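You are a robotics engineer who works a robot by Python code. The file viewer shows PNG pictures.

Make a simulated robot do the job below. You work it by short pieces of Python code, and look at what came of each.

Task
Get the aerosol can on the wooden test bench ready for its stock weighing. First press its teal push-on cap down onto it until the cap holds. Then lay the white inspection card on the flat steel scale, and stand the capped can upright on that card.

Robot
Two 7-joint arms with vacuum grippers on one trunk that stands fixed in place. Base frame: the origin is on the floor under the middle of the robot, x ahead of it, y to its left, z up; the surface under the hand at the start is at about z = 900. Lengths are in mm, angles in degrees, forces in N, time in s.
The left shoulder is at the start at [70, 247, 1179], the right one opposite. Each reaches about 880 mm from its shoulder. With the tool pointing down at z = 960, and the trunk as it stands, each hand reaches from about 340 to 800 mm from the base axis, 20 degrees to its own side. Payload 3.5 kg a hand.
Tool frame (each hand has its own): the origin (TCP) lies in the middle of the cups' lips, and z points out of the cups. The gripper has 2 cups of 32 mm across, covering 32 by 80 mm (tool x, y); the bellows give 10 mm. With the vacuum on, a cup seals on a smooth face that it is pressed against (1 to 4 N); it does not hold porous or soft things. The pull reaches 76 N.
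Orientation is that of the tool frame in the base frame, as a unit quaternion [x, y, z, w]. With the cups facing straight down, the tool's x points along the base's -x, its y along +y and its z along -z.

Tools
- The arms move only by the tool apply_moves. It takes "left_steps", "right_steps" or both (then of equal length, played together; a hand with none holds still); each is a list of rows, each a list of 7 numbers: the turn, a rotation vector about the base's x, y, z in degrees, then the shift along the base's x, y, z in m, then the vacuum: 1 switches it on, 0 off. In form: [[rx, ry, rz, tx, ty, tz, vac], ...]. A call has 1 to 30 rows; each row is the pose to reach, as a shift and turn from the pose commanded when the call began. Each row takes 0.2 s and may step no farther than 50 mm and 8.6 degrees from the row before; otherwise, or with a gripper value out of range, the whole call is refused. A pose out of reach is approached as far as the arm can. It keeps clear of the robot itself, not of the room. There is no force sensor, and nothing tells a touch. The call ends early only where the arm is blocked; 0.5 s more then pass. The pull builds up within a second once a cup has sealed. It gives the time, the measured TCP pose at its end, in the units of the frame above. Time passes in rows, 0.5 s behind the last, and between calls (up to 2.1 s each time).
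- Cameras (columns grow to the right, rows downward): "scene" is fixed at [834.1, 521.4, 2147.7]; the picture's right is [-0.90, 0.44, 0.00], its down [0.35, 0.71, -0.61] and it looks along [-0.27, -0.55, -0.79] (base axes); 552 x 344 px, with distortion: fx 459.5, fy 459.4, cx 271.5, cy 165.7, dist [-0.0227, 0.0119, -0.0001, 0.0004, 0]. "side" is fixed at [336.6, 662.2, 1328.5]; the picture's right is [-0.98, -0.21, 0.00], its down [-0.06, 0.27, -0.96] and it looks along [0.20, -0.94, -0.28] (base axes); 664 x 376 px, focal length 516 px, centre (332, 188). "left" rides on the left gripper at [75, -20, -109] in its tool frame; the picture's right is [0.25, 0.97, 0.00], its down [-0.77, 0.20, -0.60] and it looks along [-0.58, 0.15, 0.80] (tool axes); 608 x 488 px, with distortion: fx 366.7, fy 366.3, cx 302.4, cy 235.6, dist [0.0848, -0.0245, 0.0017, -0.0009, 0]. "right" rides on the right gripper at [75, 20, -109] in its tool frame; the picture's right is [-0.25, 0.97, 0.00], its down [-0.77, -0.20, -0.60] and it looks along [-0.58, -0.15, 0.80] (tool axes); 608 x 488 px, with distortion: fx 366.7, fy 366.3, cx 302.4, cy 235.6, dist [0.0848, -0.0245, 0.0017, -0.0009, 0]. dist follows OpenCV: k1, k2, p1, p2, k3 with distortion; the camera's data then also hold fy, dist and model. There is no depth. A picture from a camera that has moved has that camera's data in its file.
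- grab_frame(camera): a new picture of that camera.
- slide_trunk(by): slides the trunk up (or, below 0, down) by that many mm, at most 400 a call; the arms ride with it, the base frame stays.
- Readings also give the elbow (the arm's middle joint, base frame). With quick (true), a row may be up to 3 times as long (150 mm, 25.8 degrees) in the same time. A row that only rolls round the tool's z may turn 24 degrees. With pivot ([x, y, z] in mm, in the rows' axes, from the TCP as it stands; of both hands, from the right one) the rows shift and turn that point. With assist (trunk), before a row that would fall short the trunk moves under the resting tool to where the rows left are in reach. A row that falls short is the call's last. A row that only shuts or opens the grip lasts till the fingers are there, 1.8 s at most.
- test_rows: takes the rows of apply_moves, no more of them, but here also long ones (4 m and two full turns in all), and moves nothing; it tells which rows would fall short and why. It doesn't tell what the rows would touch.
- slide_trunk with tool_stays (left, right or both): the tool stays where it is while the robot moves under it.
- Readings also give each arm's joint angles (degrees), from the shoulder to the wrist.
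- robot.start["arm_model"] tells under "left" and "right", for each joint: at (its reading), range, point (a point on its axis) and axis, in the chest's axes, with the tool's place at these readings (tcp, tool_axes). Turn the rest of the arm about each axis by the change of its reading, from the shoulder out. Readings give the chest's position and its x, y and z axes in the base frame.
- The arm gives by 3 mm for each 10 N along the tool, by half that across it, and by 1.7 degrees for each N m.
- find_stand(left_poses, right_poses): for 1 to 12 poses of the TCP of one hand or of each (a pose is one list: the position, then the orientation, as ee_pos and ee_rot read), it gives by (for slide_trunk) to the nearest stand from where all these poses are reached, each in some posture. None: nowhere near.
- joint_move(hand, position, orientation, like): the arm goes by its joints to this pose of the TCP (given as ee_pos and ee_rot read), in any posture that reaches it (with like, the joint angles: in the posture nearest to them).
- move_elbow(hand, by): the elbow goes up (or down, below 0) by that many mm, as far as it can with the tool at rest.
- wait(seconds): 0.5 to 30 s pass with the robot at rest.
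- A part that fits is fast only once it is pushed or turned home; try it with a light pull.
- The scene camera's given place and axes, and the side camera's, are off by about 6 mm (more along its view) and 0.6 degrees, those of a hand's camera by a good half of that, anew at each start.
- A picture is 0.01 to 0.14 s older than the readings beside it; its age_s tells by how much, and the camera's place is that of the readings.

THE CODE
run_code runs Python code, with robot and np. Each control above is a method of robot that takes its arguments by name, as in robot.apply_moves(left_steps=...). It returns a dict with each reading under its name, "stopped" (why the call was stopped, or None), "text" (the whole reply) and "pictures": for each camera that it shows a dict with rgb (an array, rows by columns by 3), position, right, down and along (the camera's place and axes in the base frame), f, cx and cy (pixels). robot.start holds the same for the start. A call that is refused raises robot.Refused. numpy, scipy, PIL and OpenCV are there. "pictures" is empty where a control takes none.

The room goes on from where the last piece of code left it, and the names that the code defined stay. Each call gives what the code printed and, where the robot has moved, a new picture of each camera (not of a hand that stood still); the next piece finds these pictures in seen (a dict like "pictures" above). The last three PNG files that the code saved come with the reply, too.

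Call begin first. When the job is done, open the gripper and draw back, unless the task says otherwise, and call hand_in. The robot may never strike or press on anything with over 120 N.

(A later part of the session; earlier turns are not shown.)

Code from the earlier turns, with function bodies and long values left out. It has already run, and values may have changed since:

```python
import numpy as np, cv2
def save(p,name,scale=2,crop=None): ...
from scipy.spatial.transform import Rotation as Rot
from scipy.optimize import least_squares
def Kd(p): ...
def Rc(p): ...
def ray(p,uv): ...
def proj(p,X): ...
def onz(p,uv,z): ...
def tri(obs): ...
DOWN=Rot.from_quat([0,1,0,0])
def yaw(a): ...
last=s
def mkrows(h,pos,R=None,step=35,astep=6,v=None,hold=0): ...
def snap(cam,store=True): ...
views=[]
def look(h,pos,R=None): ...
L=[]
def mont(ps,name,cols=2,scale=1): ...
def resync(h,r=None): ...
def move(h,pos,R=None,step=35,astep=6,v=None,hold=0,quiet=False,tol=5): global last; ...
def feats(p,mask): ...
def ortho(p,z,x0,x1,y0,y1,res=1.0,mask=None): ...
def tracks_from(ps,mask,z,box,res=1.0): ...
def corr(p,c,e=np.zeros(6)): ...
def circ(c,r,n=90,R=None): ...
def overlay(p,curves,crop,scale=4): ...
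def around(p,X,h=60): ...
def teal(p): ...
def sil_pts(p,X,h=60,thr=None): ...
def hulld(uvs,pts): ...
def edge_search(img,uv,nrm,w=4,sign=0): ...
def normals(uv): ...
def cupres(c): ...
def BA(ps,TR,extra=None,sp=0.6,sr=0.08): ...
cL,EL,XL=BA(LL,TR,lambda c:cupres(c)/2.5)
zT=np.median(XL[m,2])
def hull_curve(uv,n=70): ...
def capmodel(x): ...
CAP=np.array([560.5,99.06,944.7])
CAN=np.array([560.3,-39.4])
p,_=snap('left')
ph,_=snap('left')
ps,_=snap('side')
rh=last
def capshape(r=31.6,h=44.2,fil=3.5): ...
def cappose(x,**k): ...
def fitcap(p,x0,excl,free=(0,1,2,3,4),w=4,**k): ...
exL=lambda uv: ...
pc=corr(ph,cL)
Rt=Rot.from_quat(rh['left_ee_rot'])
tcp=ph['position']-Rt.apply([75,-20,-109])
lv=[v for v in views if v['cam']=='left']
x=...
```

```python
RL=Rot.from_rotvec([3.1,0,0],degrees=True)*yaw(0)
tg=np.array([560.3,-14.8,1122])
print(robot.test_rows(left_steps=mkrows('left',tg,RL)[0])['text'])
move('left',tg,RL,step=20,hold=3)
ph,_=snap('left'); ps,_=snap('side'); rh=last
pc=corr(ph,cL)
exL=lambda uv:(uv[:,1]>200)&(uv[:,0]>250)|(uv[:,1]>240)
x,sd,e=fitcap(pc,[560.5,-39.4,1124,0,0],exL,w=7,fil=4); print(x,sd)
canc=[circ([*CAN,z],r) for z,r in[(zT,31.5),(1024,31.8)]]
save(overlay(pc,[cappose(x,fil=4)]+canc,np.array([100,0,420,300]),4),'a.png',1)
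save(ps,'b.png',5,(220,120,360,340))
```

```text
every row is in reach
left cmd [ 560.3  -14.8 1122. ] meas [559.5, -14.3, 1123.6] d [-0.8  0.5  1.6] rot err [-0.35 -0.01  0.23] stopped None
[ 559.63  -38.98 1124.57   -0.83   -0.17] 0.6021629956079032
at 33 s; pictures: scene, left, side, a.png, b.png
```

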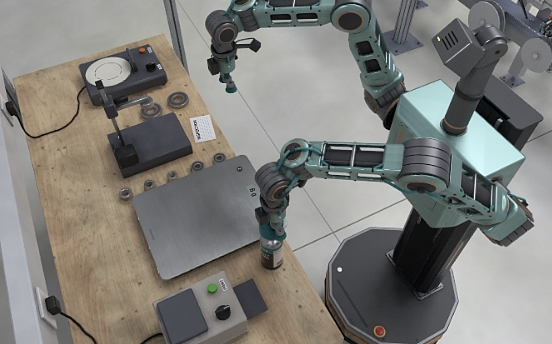

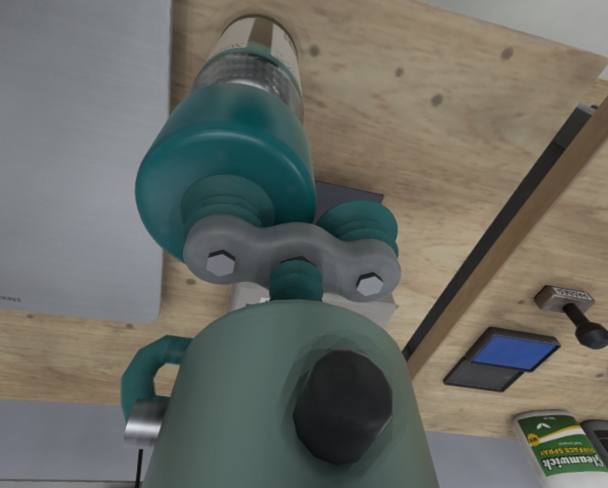

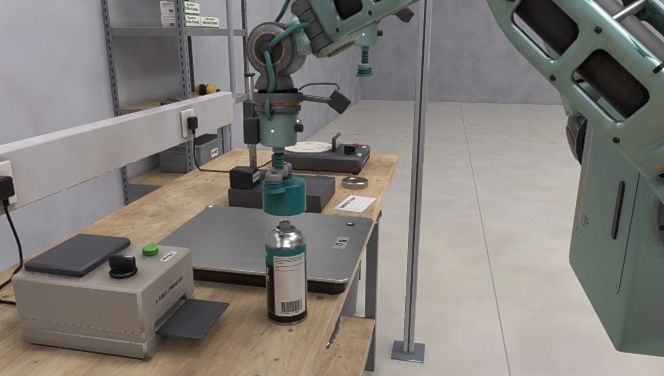

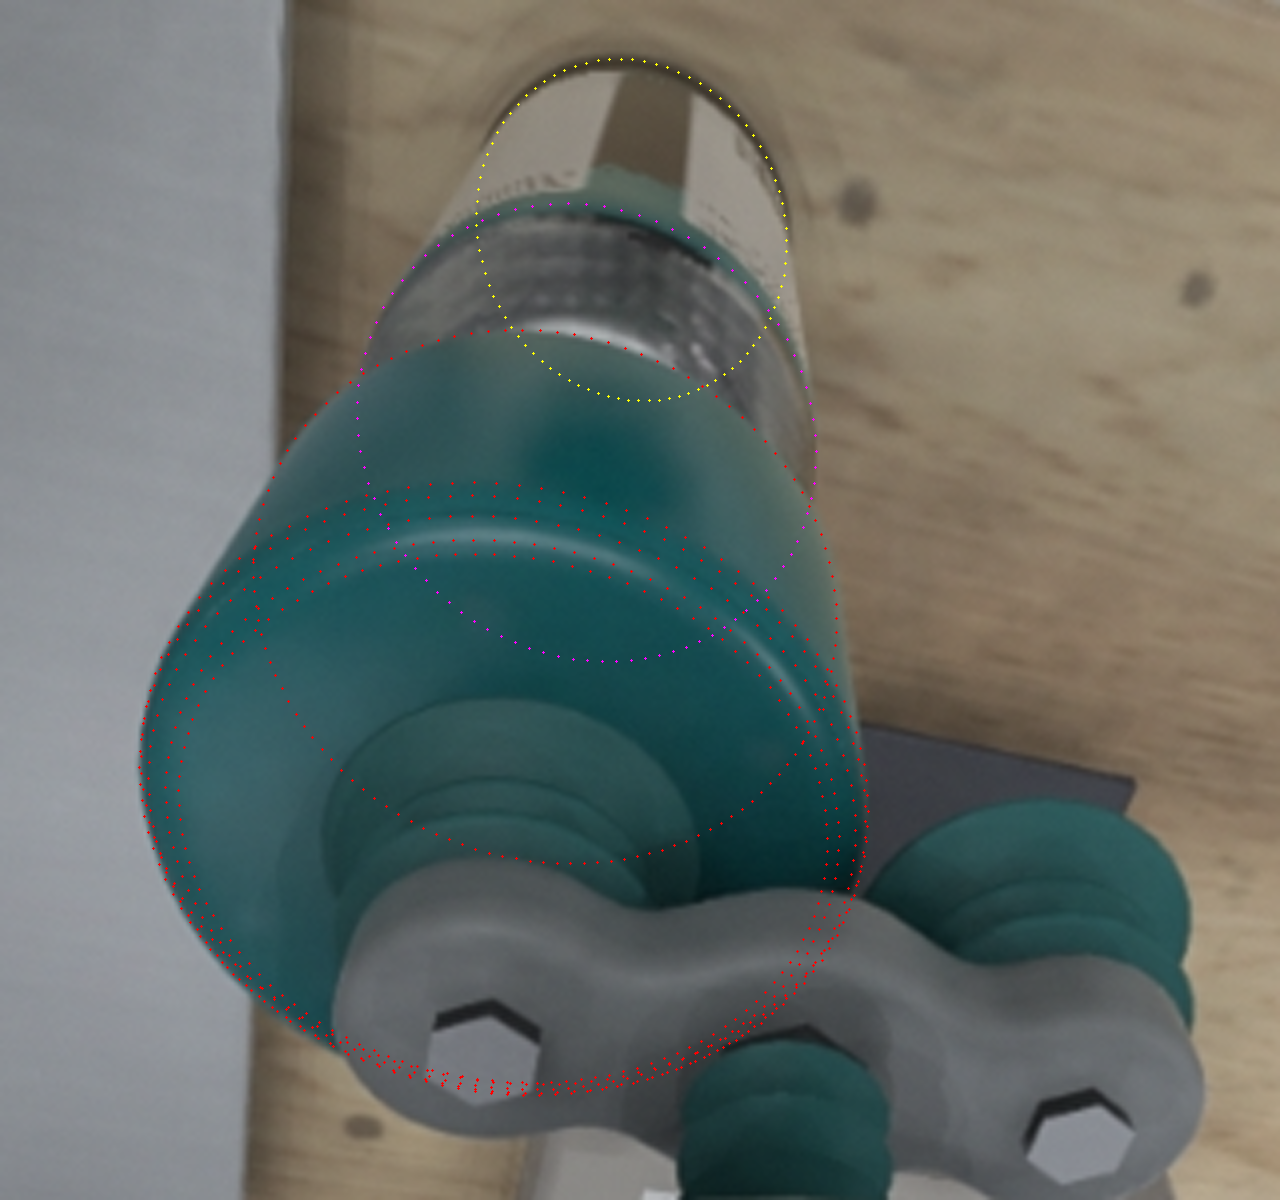

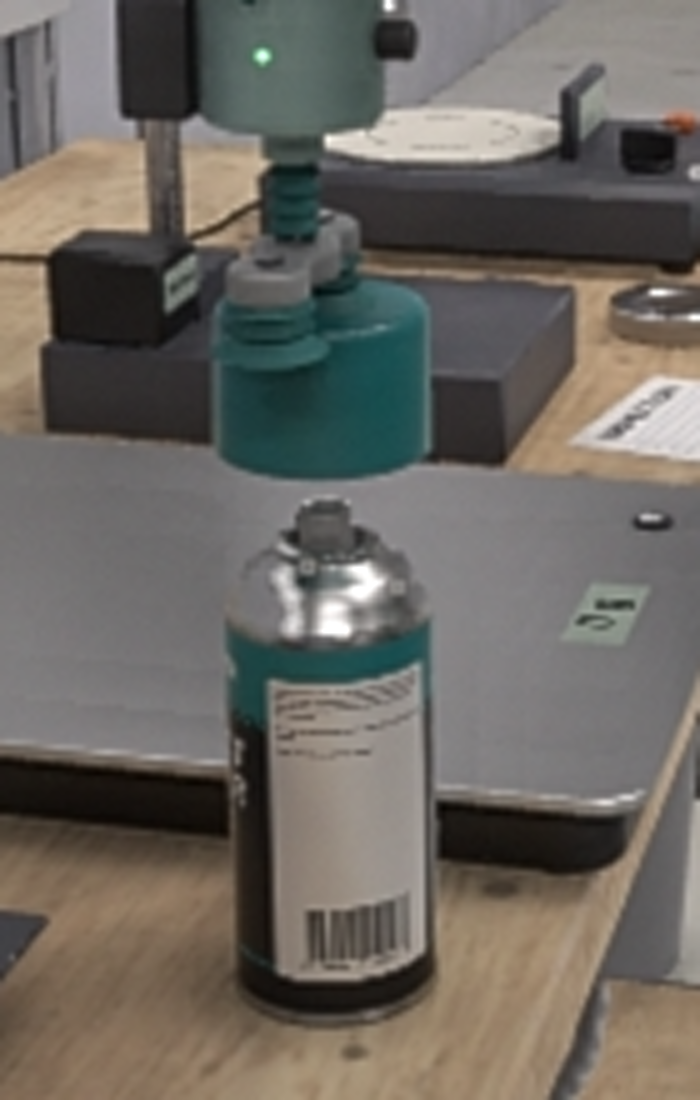

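```python
RL=Rot.from_rotvec([3.5,0,0],degrees=True)*yaw(0)
def bolts(p):
    g=cv2.cvtColor(p['rgb'],cv2.COLOR_RGB2GRAY).astype('f4'); ref=cv2.cvtColor(L[0]['rgb'],cv2.COLOR_RGB2GRAY).astype('f4'); out=[]
    for (u,v) in((220,256),(368,284)):
        T=cv2.resize(ref[v-18:v+18,u-19:u+19],None,fx=4,fy=4,interpolation=cv2.INTER_CUBIC)
        S=cv2.resize(g[v-28:v+58,u-44:u+44],None,fx=4,fy=4,interpolation=cv2.INTER_CUBIC)
        _,mx,_,loc=cv2.minMaxLoc(cv2.matchTemplate(S,T,cv2.TM_CCOEFF_NORMED)); out+= [loc[0]/4-25,loc[1]/4-10]
    return np.array(out)
print('bolts free',bolts(ph))
move('left',[560.1,-15.0,1085],RL,step=8,hold=3)
ph,_=snap('left'); ps,_=snap('side'); print('bolts',bolts(ph))
pc=corr(ph,cL)
x,sd,e=fitcap(pc,[560.5,-39.4,1087,0,0],exL,w=5,fil=4); print(x,sd)
save(overlay(pc,[cappose(x,fil=4)]+canc,np.array([100,0,420,300]),4),'a.png',1)
save(ps,'b.png',6,(230,150,340,335))
```

```text
bolts free [ 0.75  5.75  1.75 -1.  ]
left cmd [ 560.1  -15.  1085. ] meas [559.5, -13.4, 1085.5] d [-0.6  1.6  0.5] rot err [-0.18 -0.01  0.23] stopped None
bolts [ 1.    5.75  1.75 -1.25]
[ 559.79  -40.09 1086.51    0.01    0.81] 0.787135197779557
at 35 s; pictures: scene, left, side, a.png, b.png
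```

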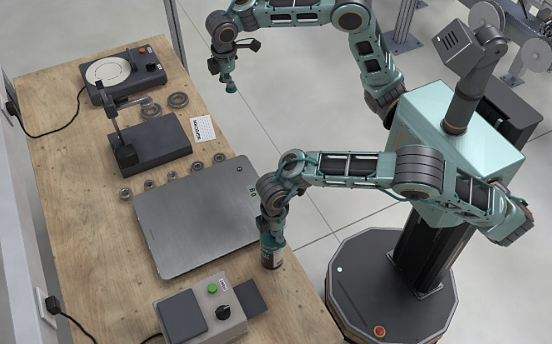

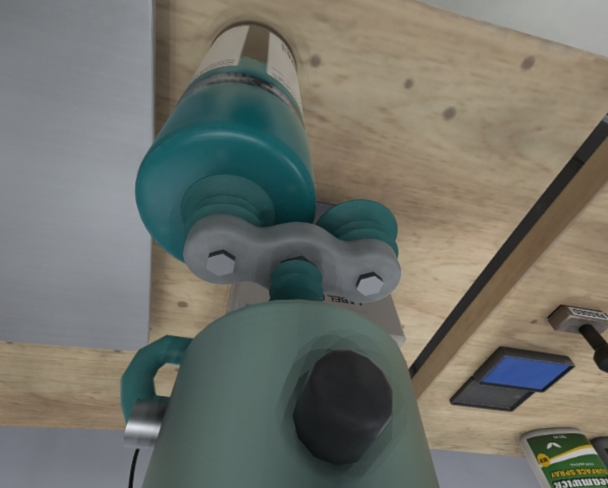

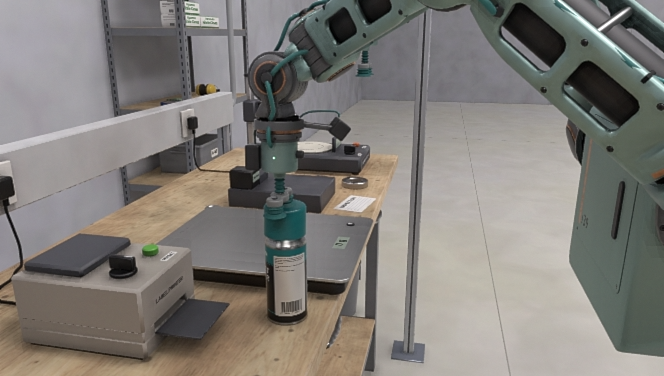

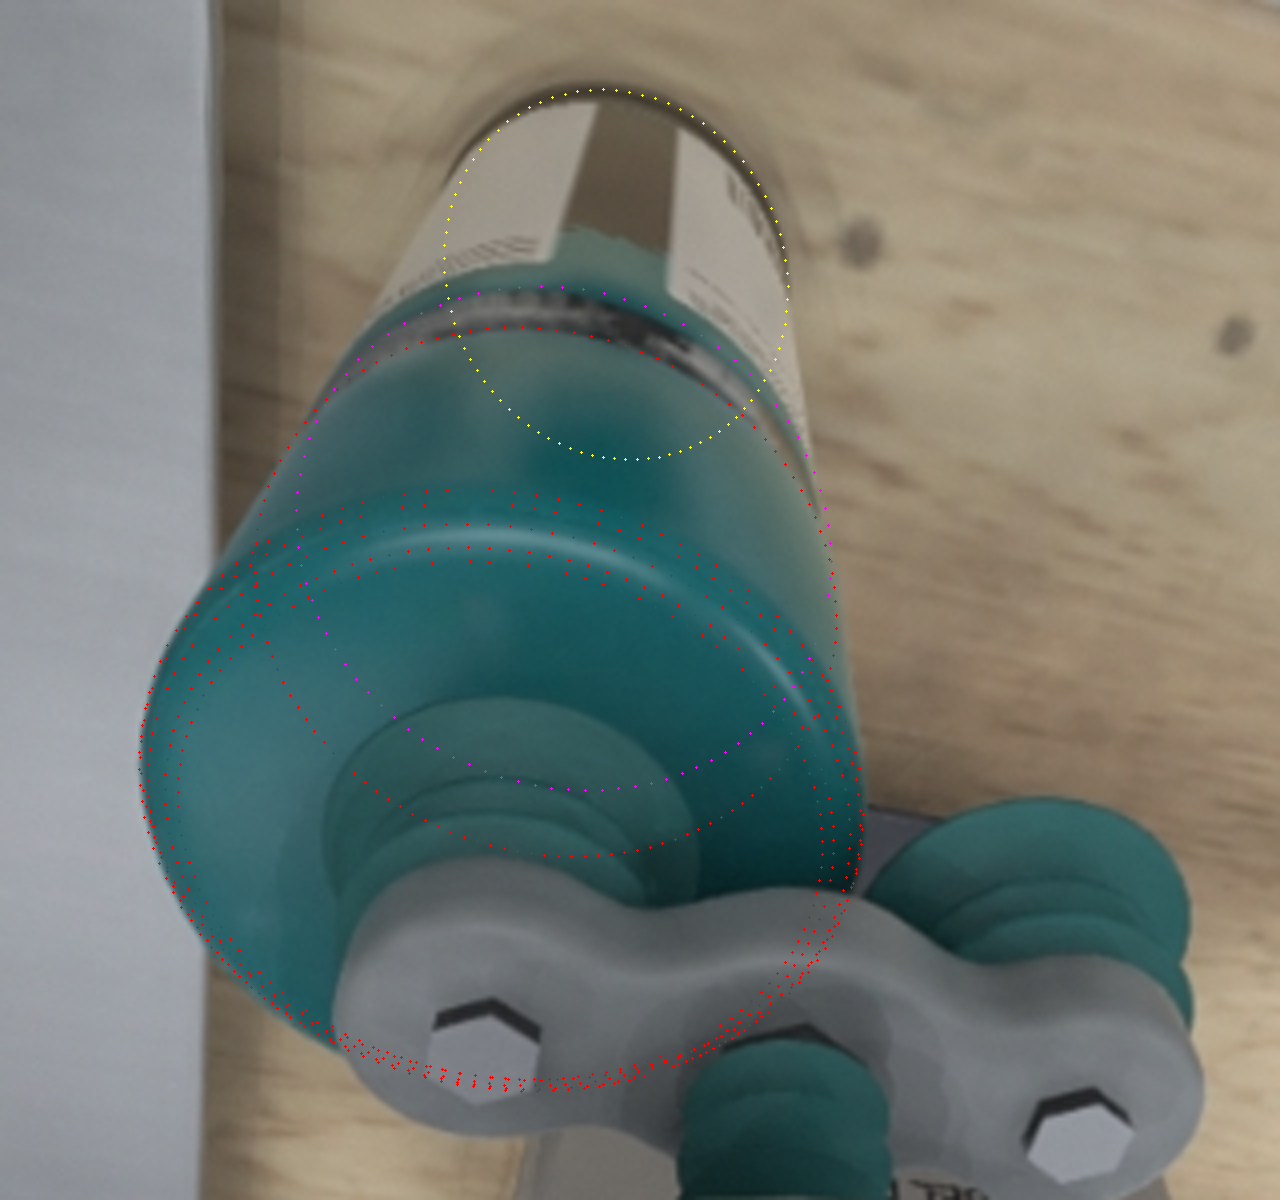

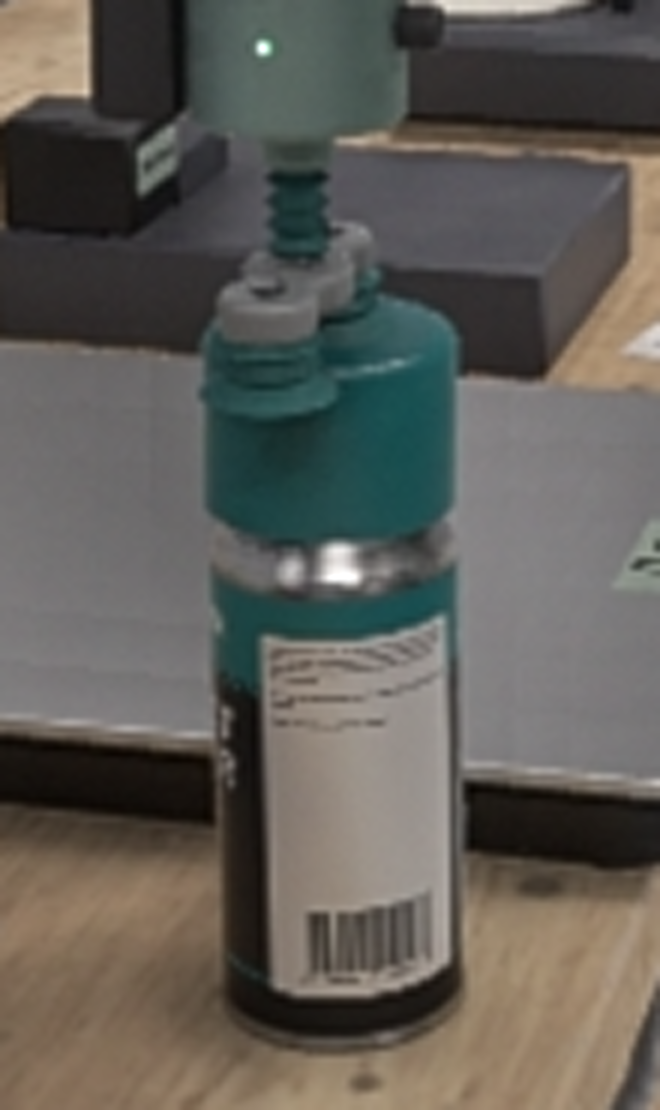

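```python
b0=bolts(ph); SS=[];
for z in np.arange(1083,1062,-2.):
    r=move('left',[560.1,-15.0,z],RL,step=2,hold=1,quiet=True)
    p,_=snap('left'); q,_=snap('side'); b=bolts(p); SS.append(q['rgb'][165:335,245:325])
    print(z,r['left_ee_pos'],(Rot.from_quat(r['left_ee_rot'])*RL.inv()).as_rotvec(degrees=True),b)
    if np.abs(b-b0).max()>1.4: break
mont(SS[-4:],'b.png',4,5)
save(p,'a.png',3,(100,0,420,320))
```

```text
1083.0 [560.4, -13.5, 1084.5] [-0.18 -0.01  0.23] [ 1.    5.5   1.75 -1.5 ]
1081.0 [559.1, -14.0, 1081.7] [-0.18 -0.12  0.11] [ 1.    5.5   1.75 -1.5 ]
1079.0 [560.4, -13.2, 1080.0] [-0.18 -0.01  0.23] [ 1.    5.25  1.75 -1.5 ]
1077.0 [559.9, -13.7, 1077.9] [-0.18 -0.    0.11] [ 1.    5.25  1.75 -1.75]
1075.0 [559.7, -14.0, 1076.4] [-0.18 -0.    0.11] [ 1.    5.25  1.75 -1.75]
1073.0 [560.0, -13.0, 1074.0] [-0.52  0.11  0.23] [ 1.    5.25  1.75 -1.75]
1071.0 [560.0, -13.2, 1073.8] [-0.52  0.11  0.23] [ 1.    5.5   1.75 -1.5 ]
1069.0 [560.0, -13.5, 1072.7] [-0.52 -0.01  0.23] [ 0.75  6.    1.75 -1.  ]
left cmd [ 560.1  -15.  1067. ] meas [559.1, -13.0, 1073.2] d [-1.   2.   6.2] rot err [-0.52  0.11  0.23] stopped None
time: 39.4
left_ee_pos: [559.1, -13.0, 1073.2]
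left_ee_rot: [-0.002, 1.0, 0.026, -0.001]
left_joint angles: [134.3, -12.3, 40.9, 77.1, 42.0, -54.3, 2.7]
left_elbow: [332.6, 148.8, 1402.8]
right_ee_pos: [500.3, -430.9, 1251.9]
right_ee_rot: [0.0, 1.0, 0.0, 0.0]
right_joint angles: [159.2, 2.3, -35.4, 87.0, -33.9, -71.6, -1.7]
right_elbow: [219.3, -279.2, 1503.0]
left joints allow a turn about the tool's z of: [50.0, -190.0]
trunk travel left (down, up): [-675.0, 165.0]
chest position: [0.1, -0.5, 1178.8]
chest axes: [[1.0, 0.0001, 0.0007], [-0.0001, 1.0, 0.0], [-0.0007, 0.0, 1.0]]
Traceback (most recent call last):
  File "code17", line 4, in <module>
    r=move('left',[560.1,-15.0,z],RL,step=2,hold=1,quiet=True)
  File "code5", line 17, in move
    if bad: print(r['text']); raise RuntimeError('off')
                              ^^^^^^^^^^^^^^^^^^^^^^^^^
RuntimeError: off
at 39 s; pictures: scene, left, side
```

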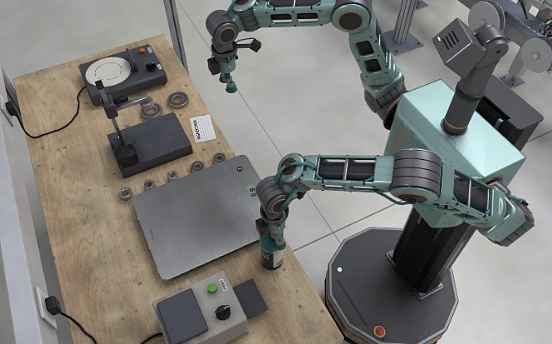

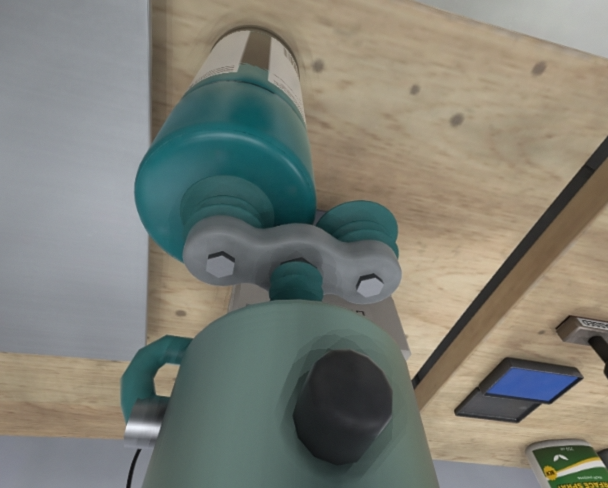

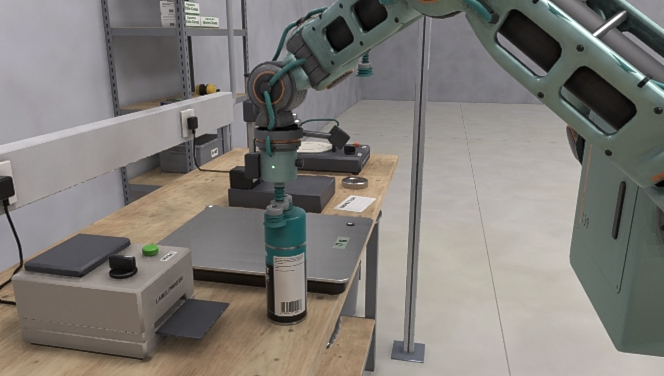

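```python
S2=[SS[0],SS[-1]]
def pstep(z,xy=(560.1,-15.0),R=None):
    r=move('left',[*xy,z],R or RL,step=2,hold=1,quiet=True,tol=25)
    p,_=snap('left'); q,_=snap('side'); b=bolts(p); S2.append(q['rgb'][165:335,245:325])
    print(z,r['left_ee_pos'],'F~',round((r['left_ee_pos'][2]-z-1.1)/.3),(Rot.from_quat(r['left_ee_rot'])*(R or RL).inv()).as_rotvec(degrees=True),b)
    return p,q,r
for z in (1065,1063): p,q,r=pstep(z)
mont([a[20:110] for a in S2],'b.png',4,6)
save(p,'a.png',3,(100,0,420,320))
```

```text
1065 [558.6, -12.8, 1072.7] F~ 22 [-0.64 -0.01  0.23] [0.25 8.5  2.25 1.25]
1063 [559.6, -14.5, 1072.6] F~ 28 [-0.75 -0.01  0.23] [0.   9.75 2.5  2.5 ]
at 40 s; pictures: scene, side, b.png, a.png
```

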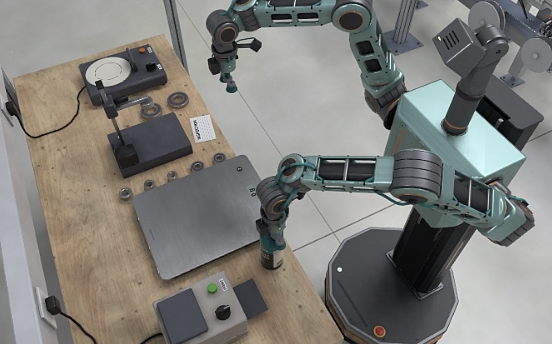

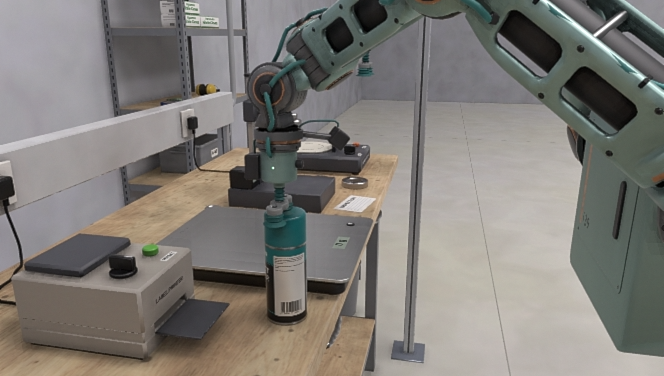

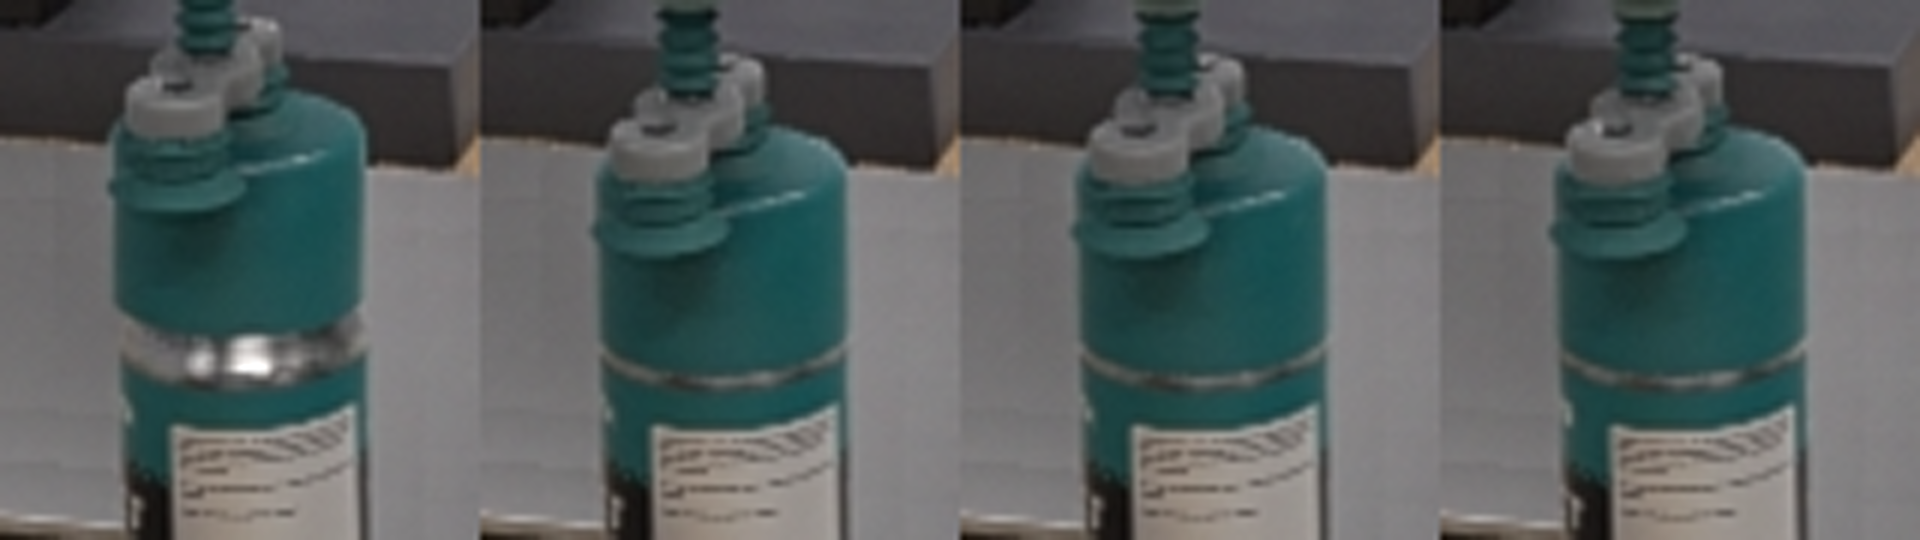

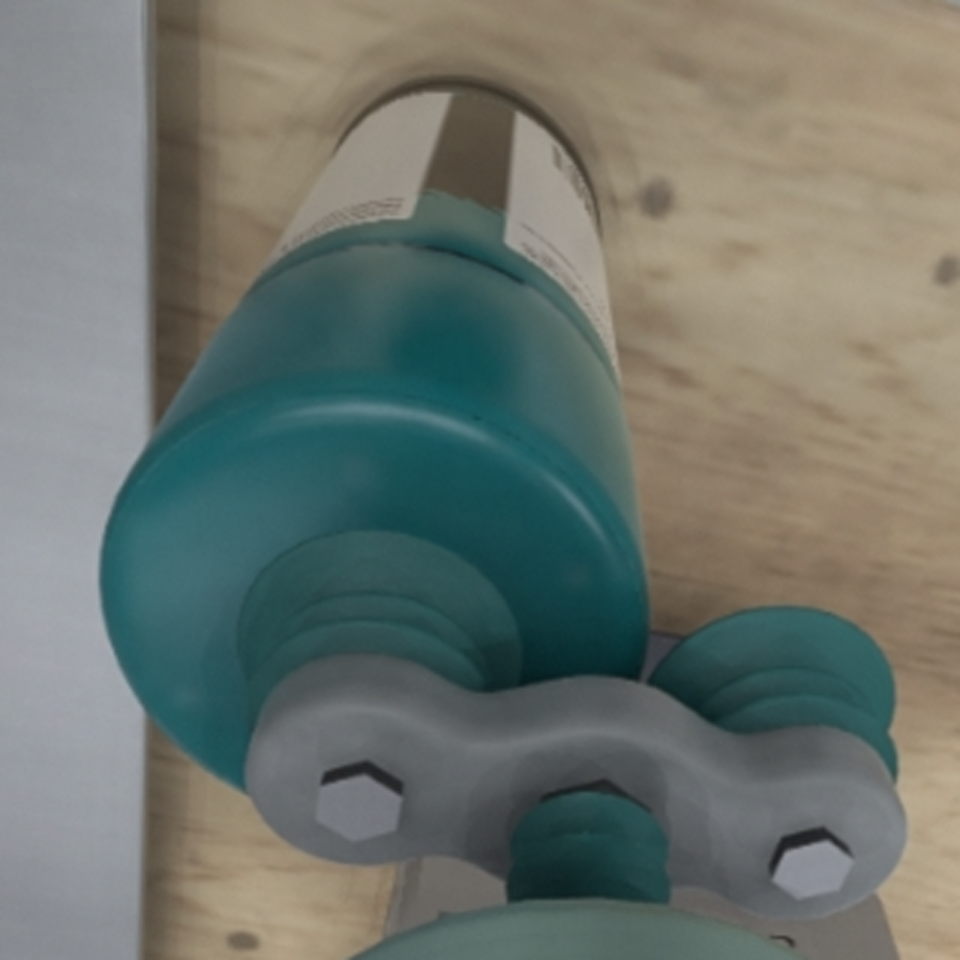

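```python
S2=[S2[-1]]
for z in (1061,1059,1057,1055,1053):
    p,q,r=pstep(z)
    if r['left_ee_pos'][2]<1070.8: break
mont([a[20:110] for a in S2],'b.png',3,6)
save(p,'a.png',3,(100,0,420,320))
```

```text
1061 [560.4, -14.2, 1071.0] F~ 30 [-0.75 -0.01  0.23] [-0.5  11.75  3.    4.5 ]
1059 [559.9, -13.5, 1069.9] F~ 33 [-0.98  0.1   0.35] [-1.   13.5   3.25  6.  ]
at 42 s; pictures: scene, side, b.png, a.png
```

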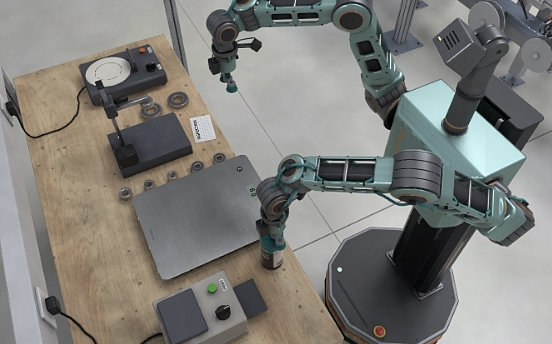

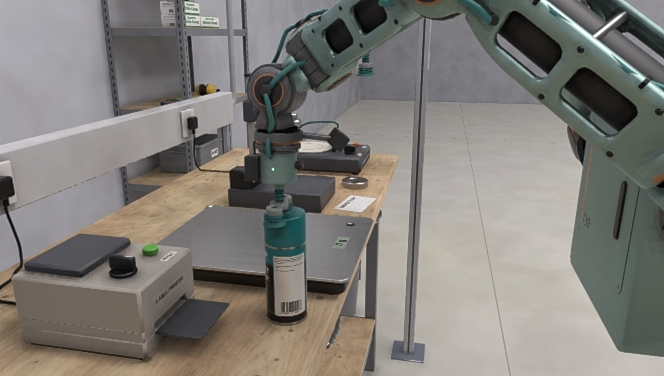

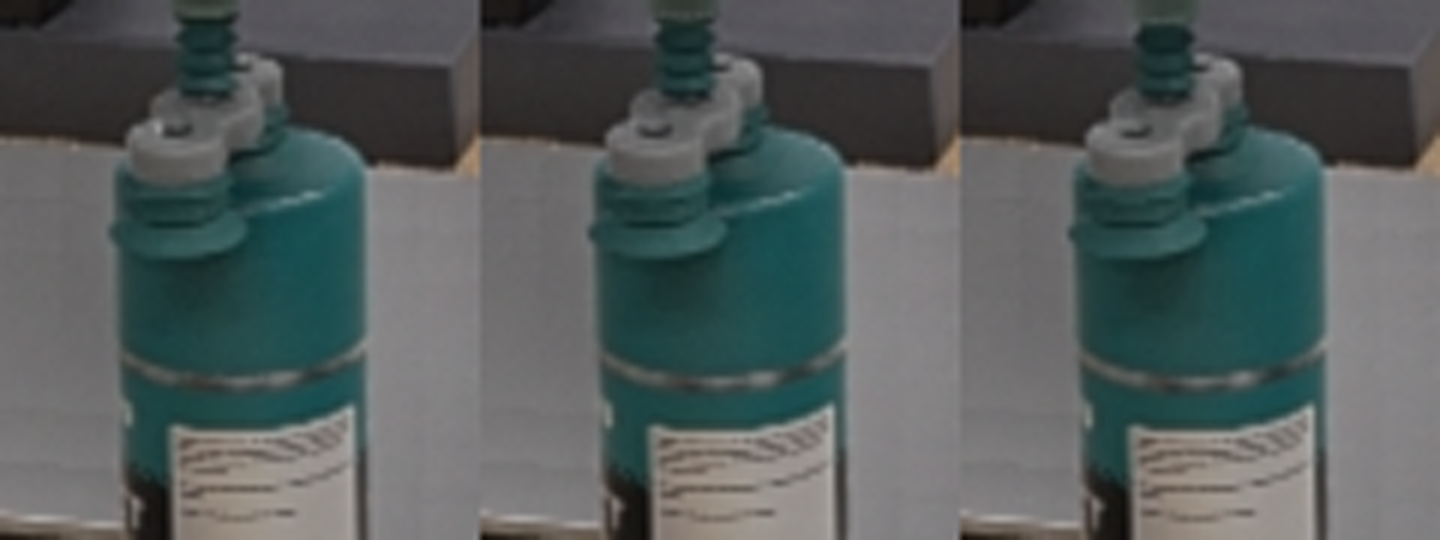

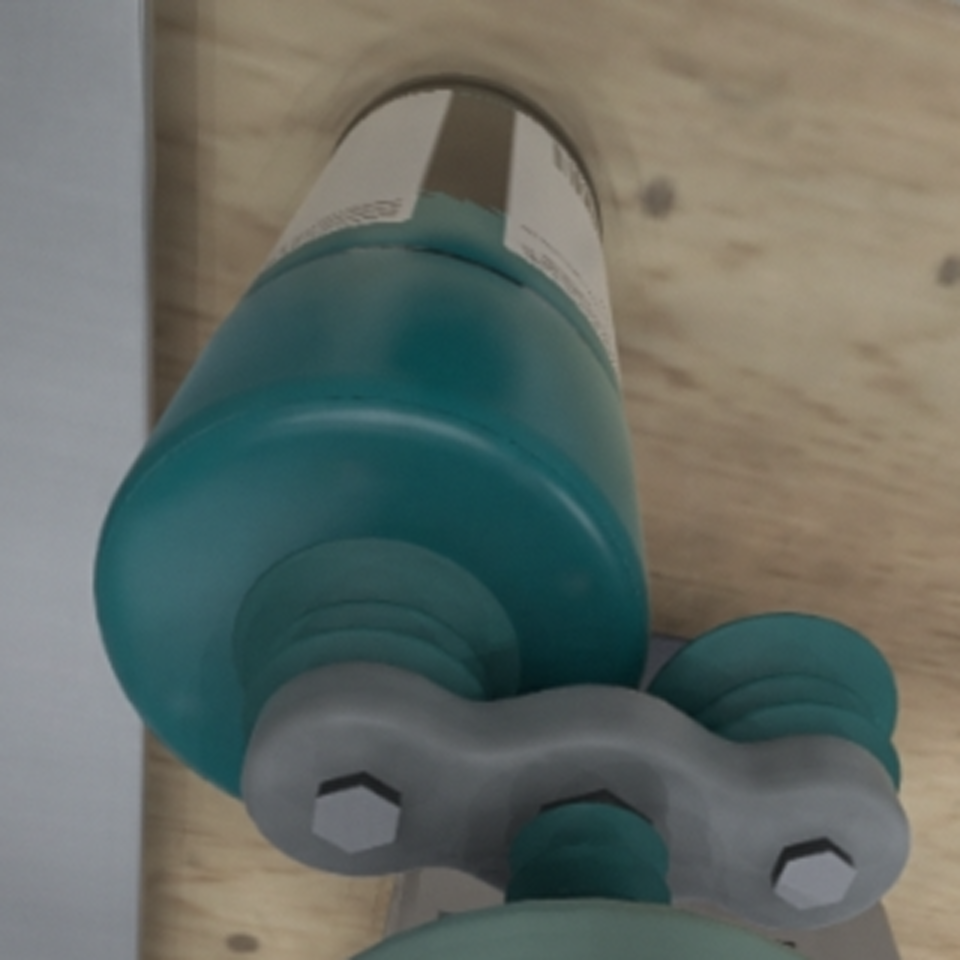

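```python
def gapprof(img):
    a=img.astype(float); return (a[...,0])[:, 34:46].mean(1)
def track(q,ref,box):
    g=cv2.cvtColor(q['rgb'],cv2.COLOR_RGB2GRAY).astype('f4'); r=cv2.cvtColor(ref['rgb'],cv2.COLOR_RGB2GRAY).astype('f4')
    x0,y0,x1,y1=box;S=8;m=5
    T=cv2.resize(r[y0:y1,x0:x1],None,fx=S,fy=S,interpolation=cv2.INTER_CUBIC);I=cv2.resize(g[y0-m:y1+m,x0-m:x1+m],None,fx=S,fy=S,interpolation=cv2.INTER_CUBIC)
    _,mx,_,loc=cv2.minMaxLoc(cv2.matchTemplate(I,T,cv2.TM_CCOEFF_NORMED)); return np.array(loc)/S-m
qref=q; S2=[S2[-1]]
for z in (1057,1055,1053,1051,1049):
    p,q,r=pstep(z); tc=track(q,qref,(292,204,310,226)); tl=track(q,qref,(270,252,309,275))
    print('   cap',tc,'label',tl,gapprof(S2[-1])[78:88].round())
    if tc[1]>0.8 or np.abs(tl).max()>0.8: break
mont([a[20:110] for a in S2],'b.png',3,6)
save(p,'a.png',3,(100,0,420,320))
```

```text
1057 [559.1, -14.1, 1069.2] F~ 37 [-0.98 -0.13  0.34] [-1.5  15.75  3.75  8.25]
   cap [0.25 0.  ] label [0.12 0.  ] [37. 37. 36. 39. 55. 87. 61. 44. 37. 32.]
1055 [559.8, -12.9, 1068.6] F~ 42 [-0.98 -0.13  0.34] [-2.   17.75  4.   10.25]
   cap [0.12 0.  ] label [0. 0.] [36. 36. 36. 40. 57. 89. 63. 44. 37. 33.]
1053 [560.9, -12.8, 1067.1] F~ 43 [-1.09 -0.24  0.22] [-2.75 20.75  4.75 12.75]
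   cap [0.25 0.  ] label [0.12 0.  ] [37. 36. 37. 40. 57. 88. 62. 45. 36. 32.]
1051 [560.2, -12.8, 1065.9] F~ 46 [-1.09 -0.24  0.34] [-3.25 23.    5.25 15.  ]
   cap [0.25 0.  ] label [0.12 0.  ] [36. 36. 36. 38. 55. 86. 61. 44. 36. 32.]
1049 [559.0, -13.9, 1065.0] F~ 50 [-1.21 -0.13  0.34] [-4.25 27.5   6.   19.25]
   cap [0.12 0.  ] label [0. 0.] [36. 37. 36. 38. 53. 86. 63. 47. 38. 33.]
at 45 s; pictures: scene, left, side, b.png, a.png
```

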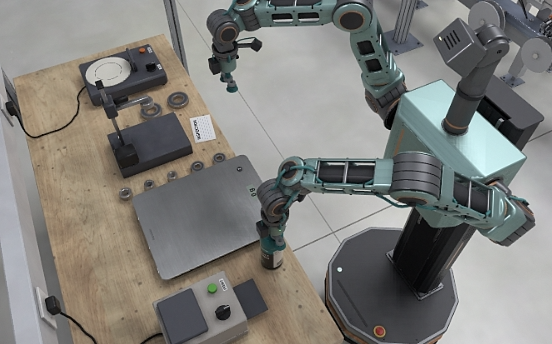

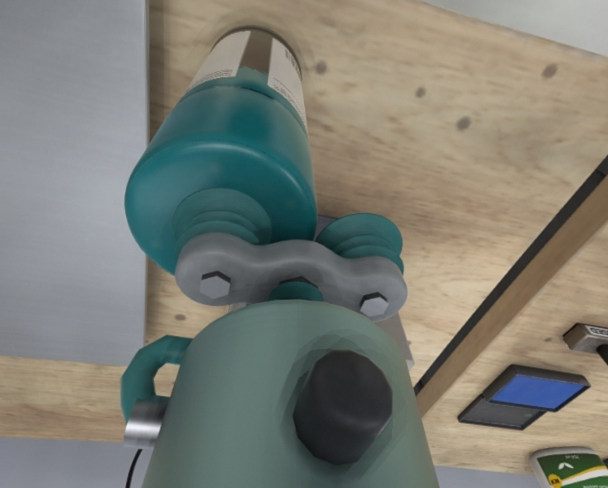

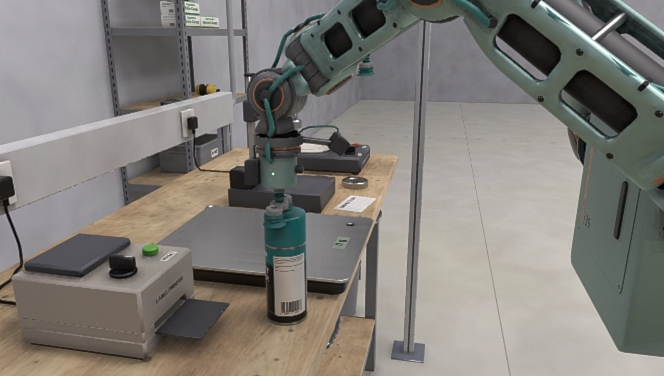

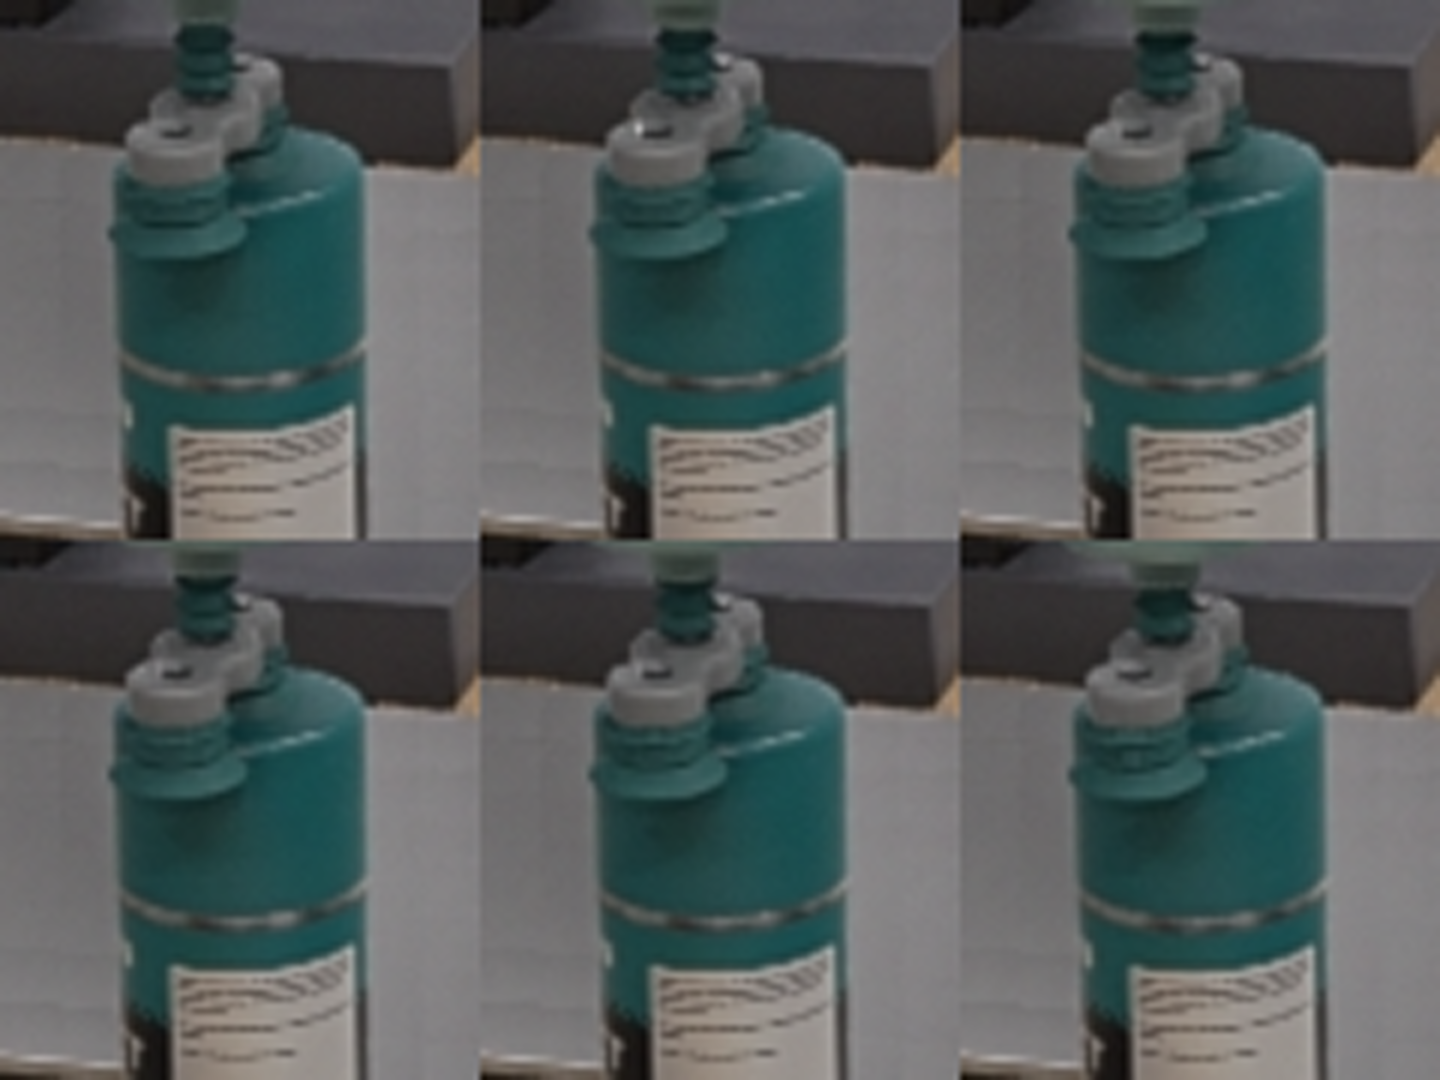

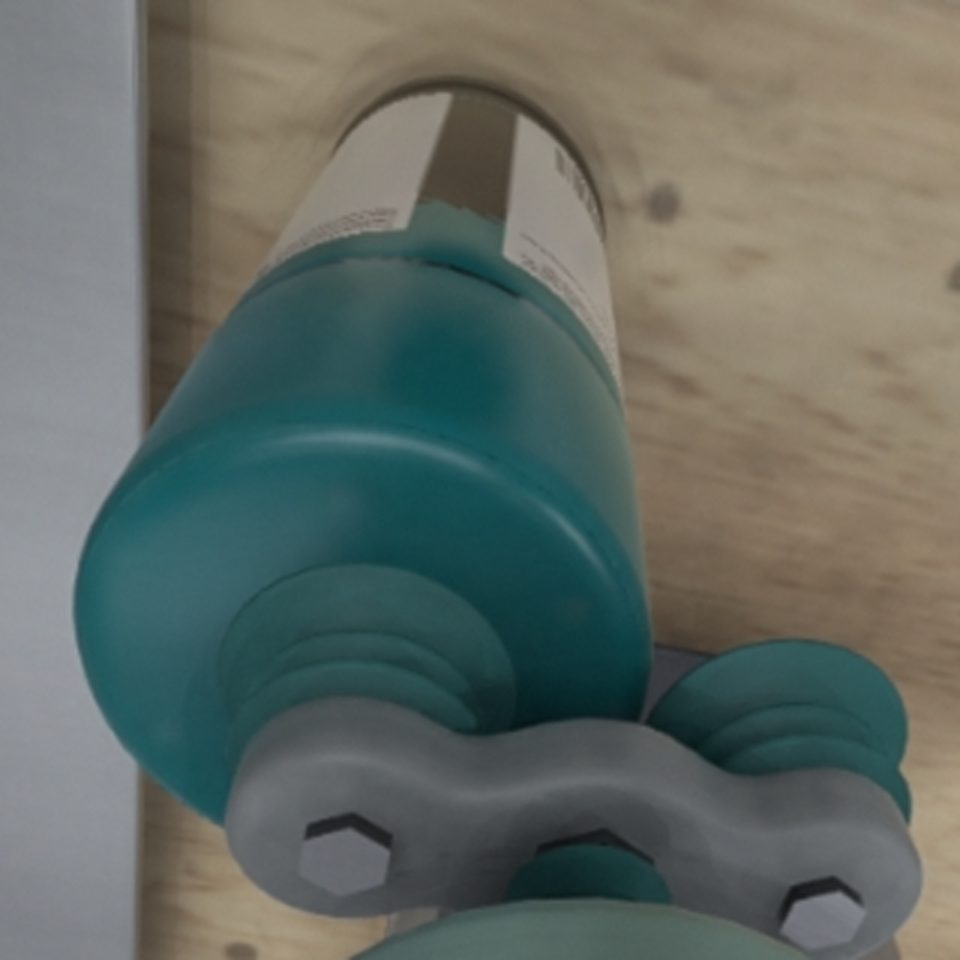

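```python
S3=[q['rgb'][165:335,245:325]]
move('left',[560.1,-15.0,1071],RL,step=3,hold=1,tol=25)
for z in (1074,1077,1080):
    p,q,r=pstep(z); tc=track(q,qref,(292,204,310,226)); tl=track(q,qref,(270,252,309,275)); S3.append(q['rgb'][165:335,245:325])
    print('   cap',tc,'label',tl)
mont(S3,'b.png',4,5)
```

```text
left cmd [ 560.1  -15.  1071. ] meas [559.1, -13.5, 1070.5] d [-1.   1.5 -0.5] rot err [-0.29 -0.12  0.34] stopped None
1074 [559.8, -13.5, 1075.1] F~ 0 [-0.29 -0.12  0.34] [-3.5  24.75  5.5  16.5 ]
   cap [ 0. -5.] label [-0.12 -5.  ]
1077 [560.0, -13.6, 1079.1] F~ 3 [-0.29 -0.12  0.34] [-3.25 23.25  5.25 15.25]
   cap [0.88 0.12] label [-0.25 -1.25]
1080 [560.6, -13.8, 1081.6] F~ 2 [-0.18 -0.24  0.34] [-3. 22.  5. 14.]
   cap [0.62 0.  ] label [-0.5  -3.12]
at 49 s; pictures: scene, right, left, side, b.png
```

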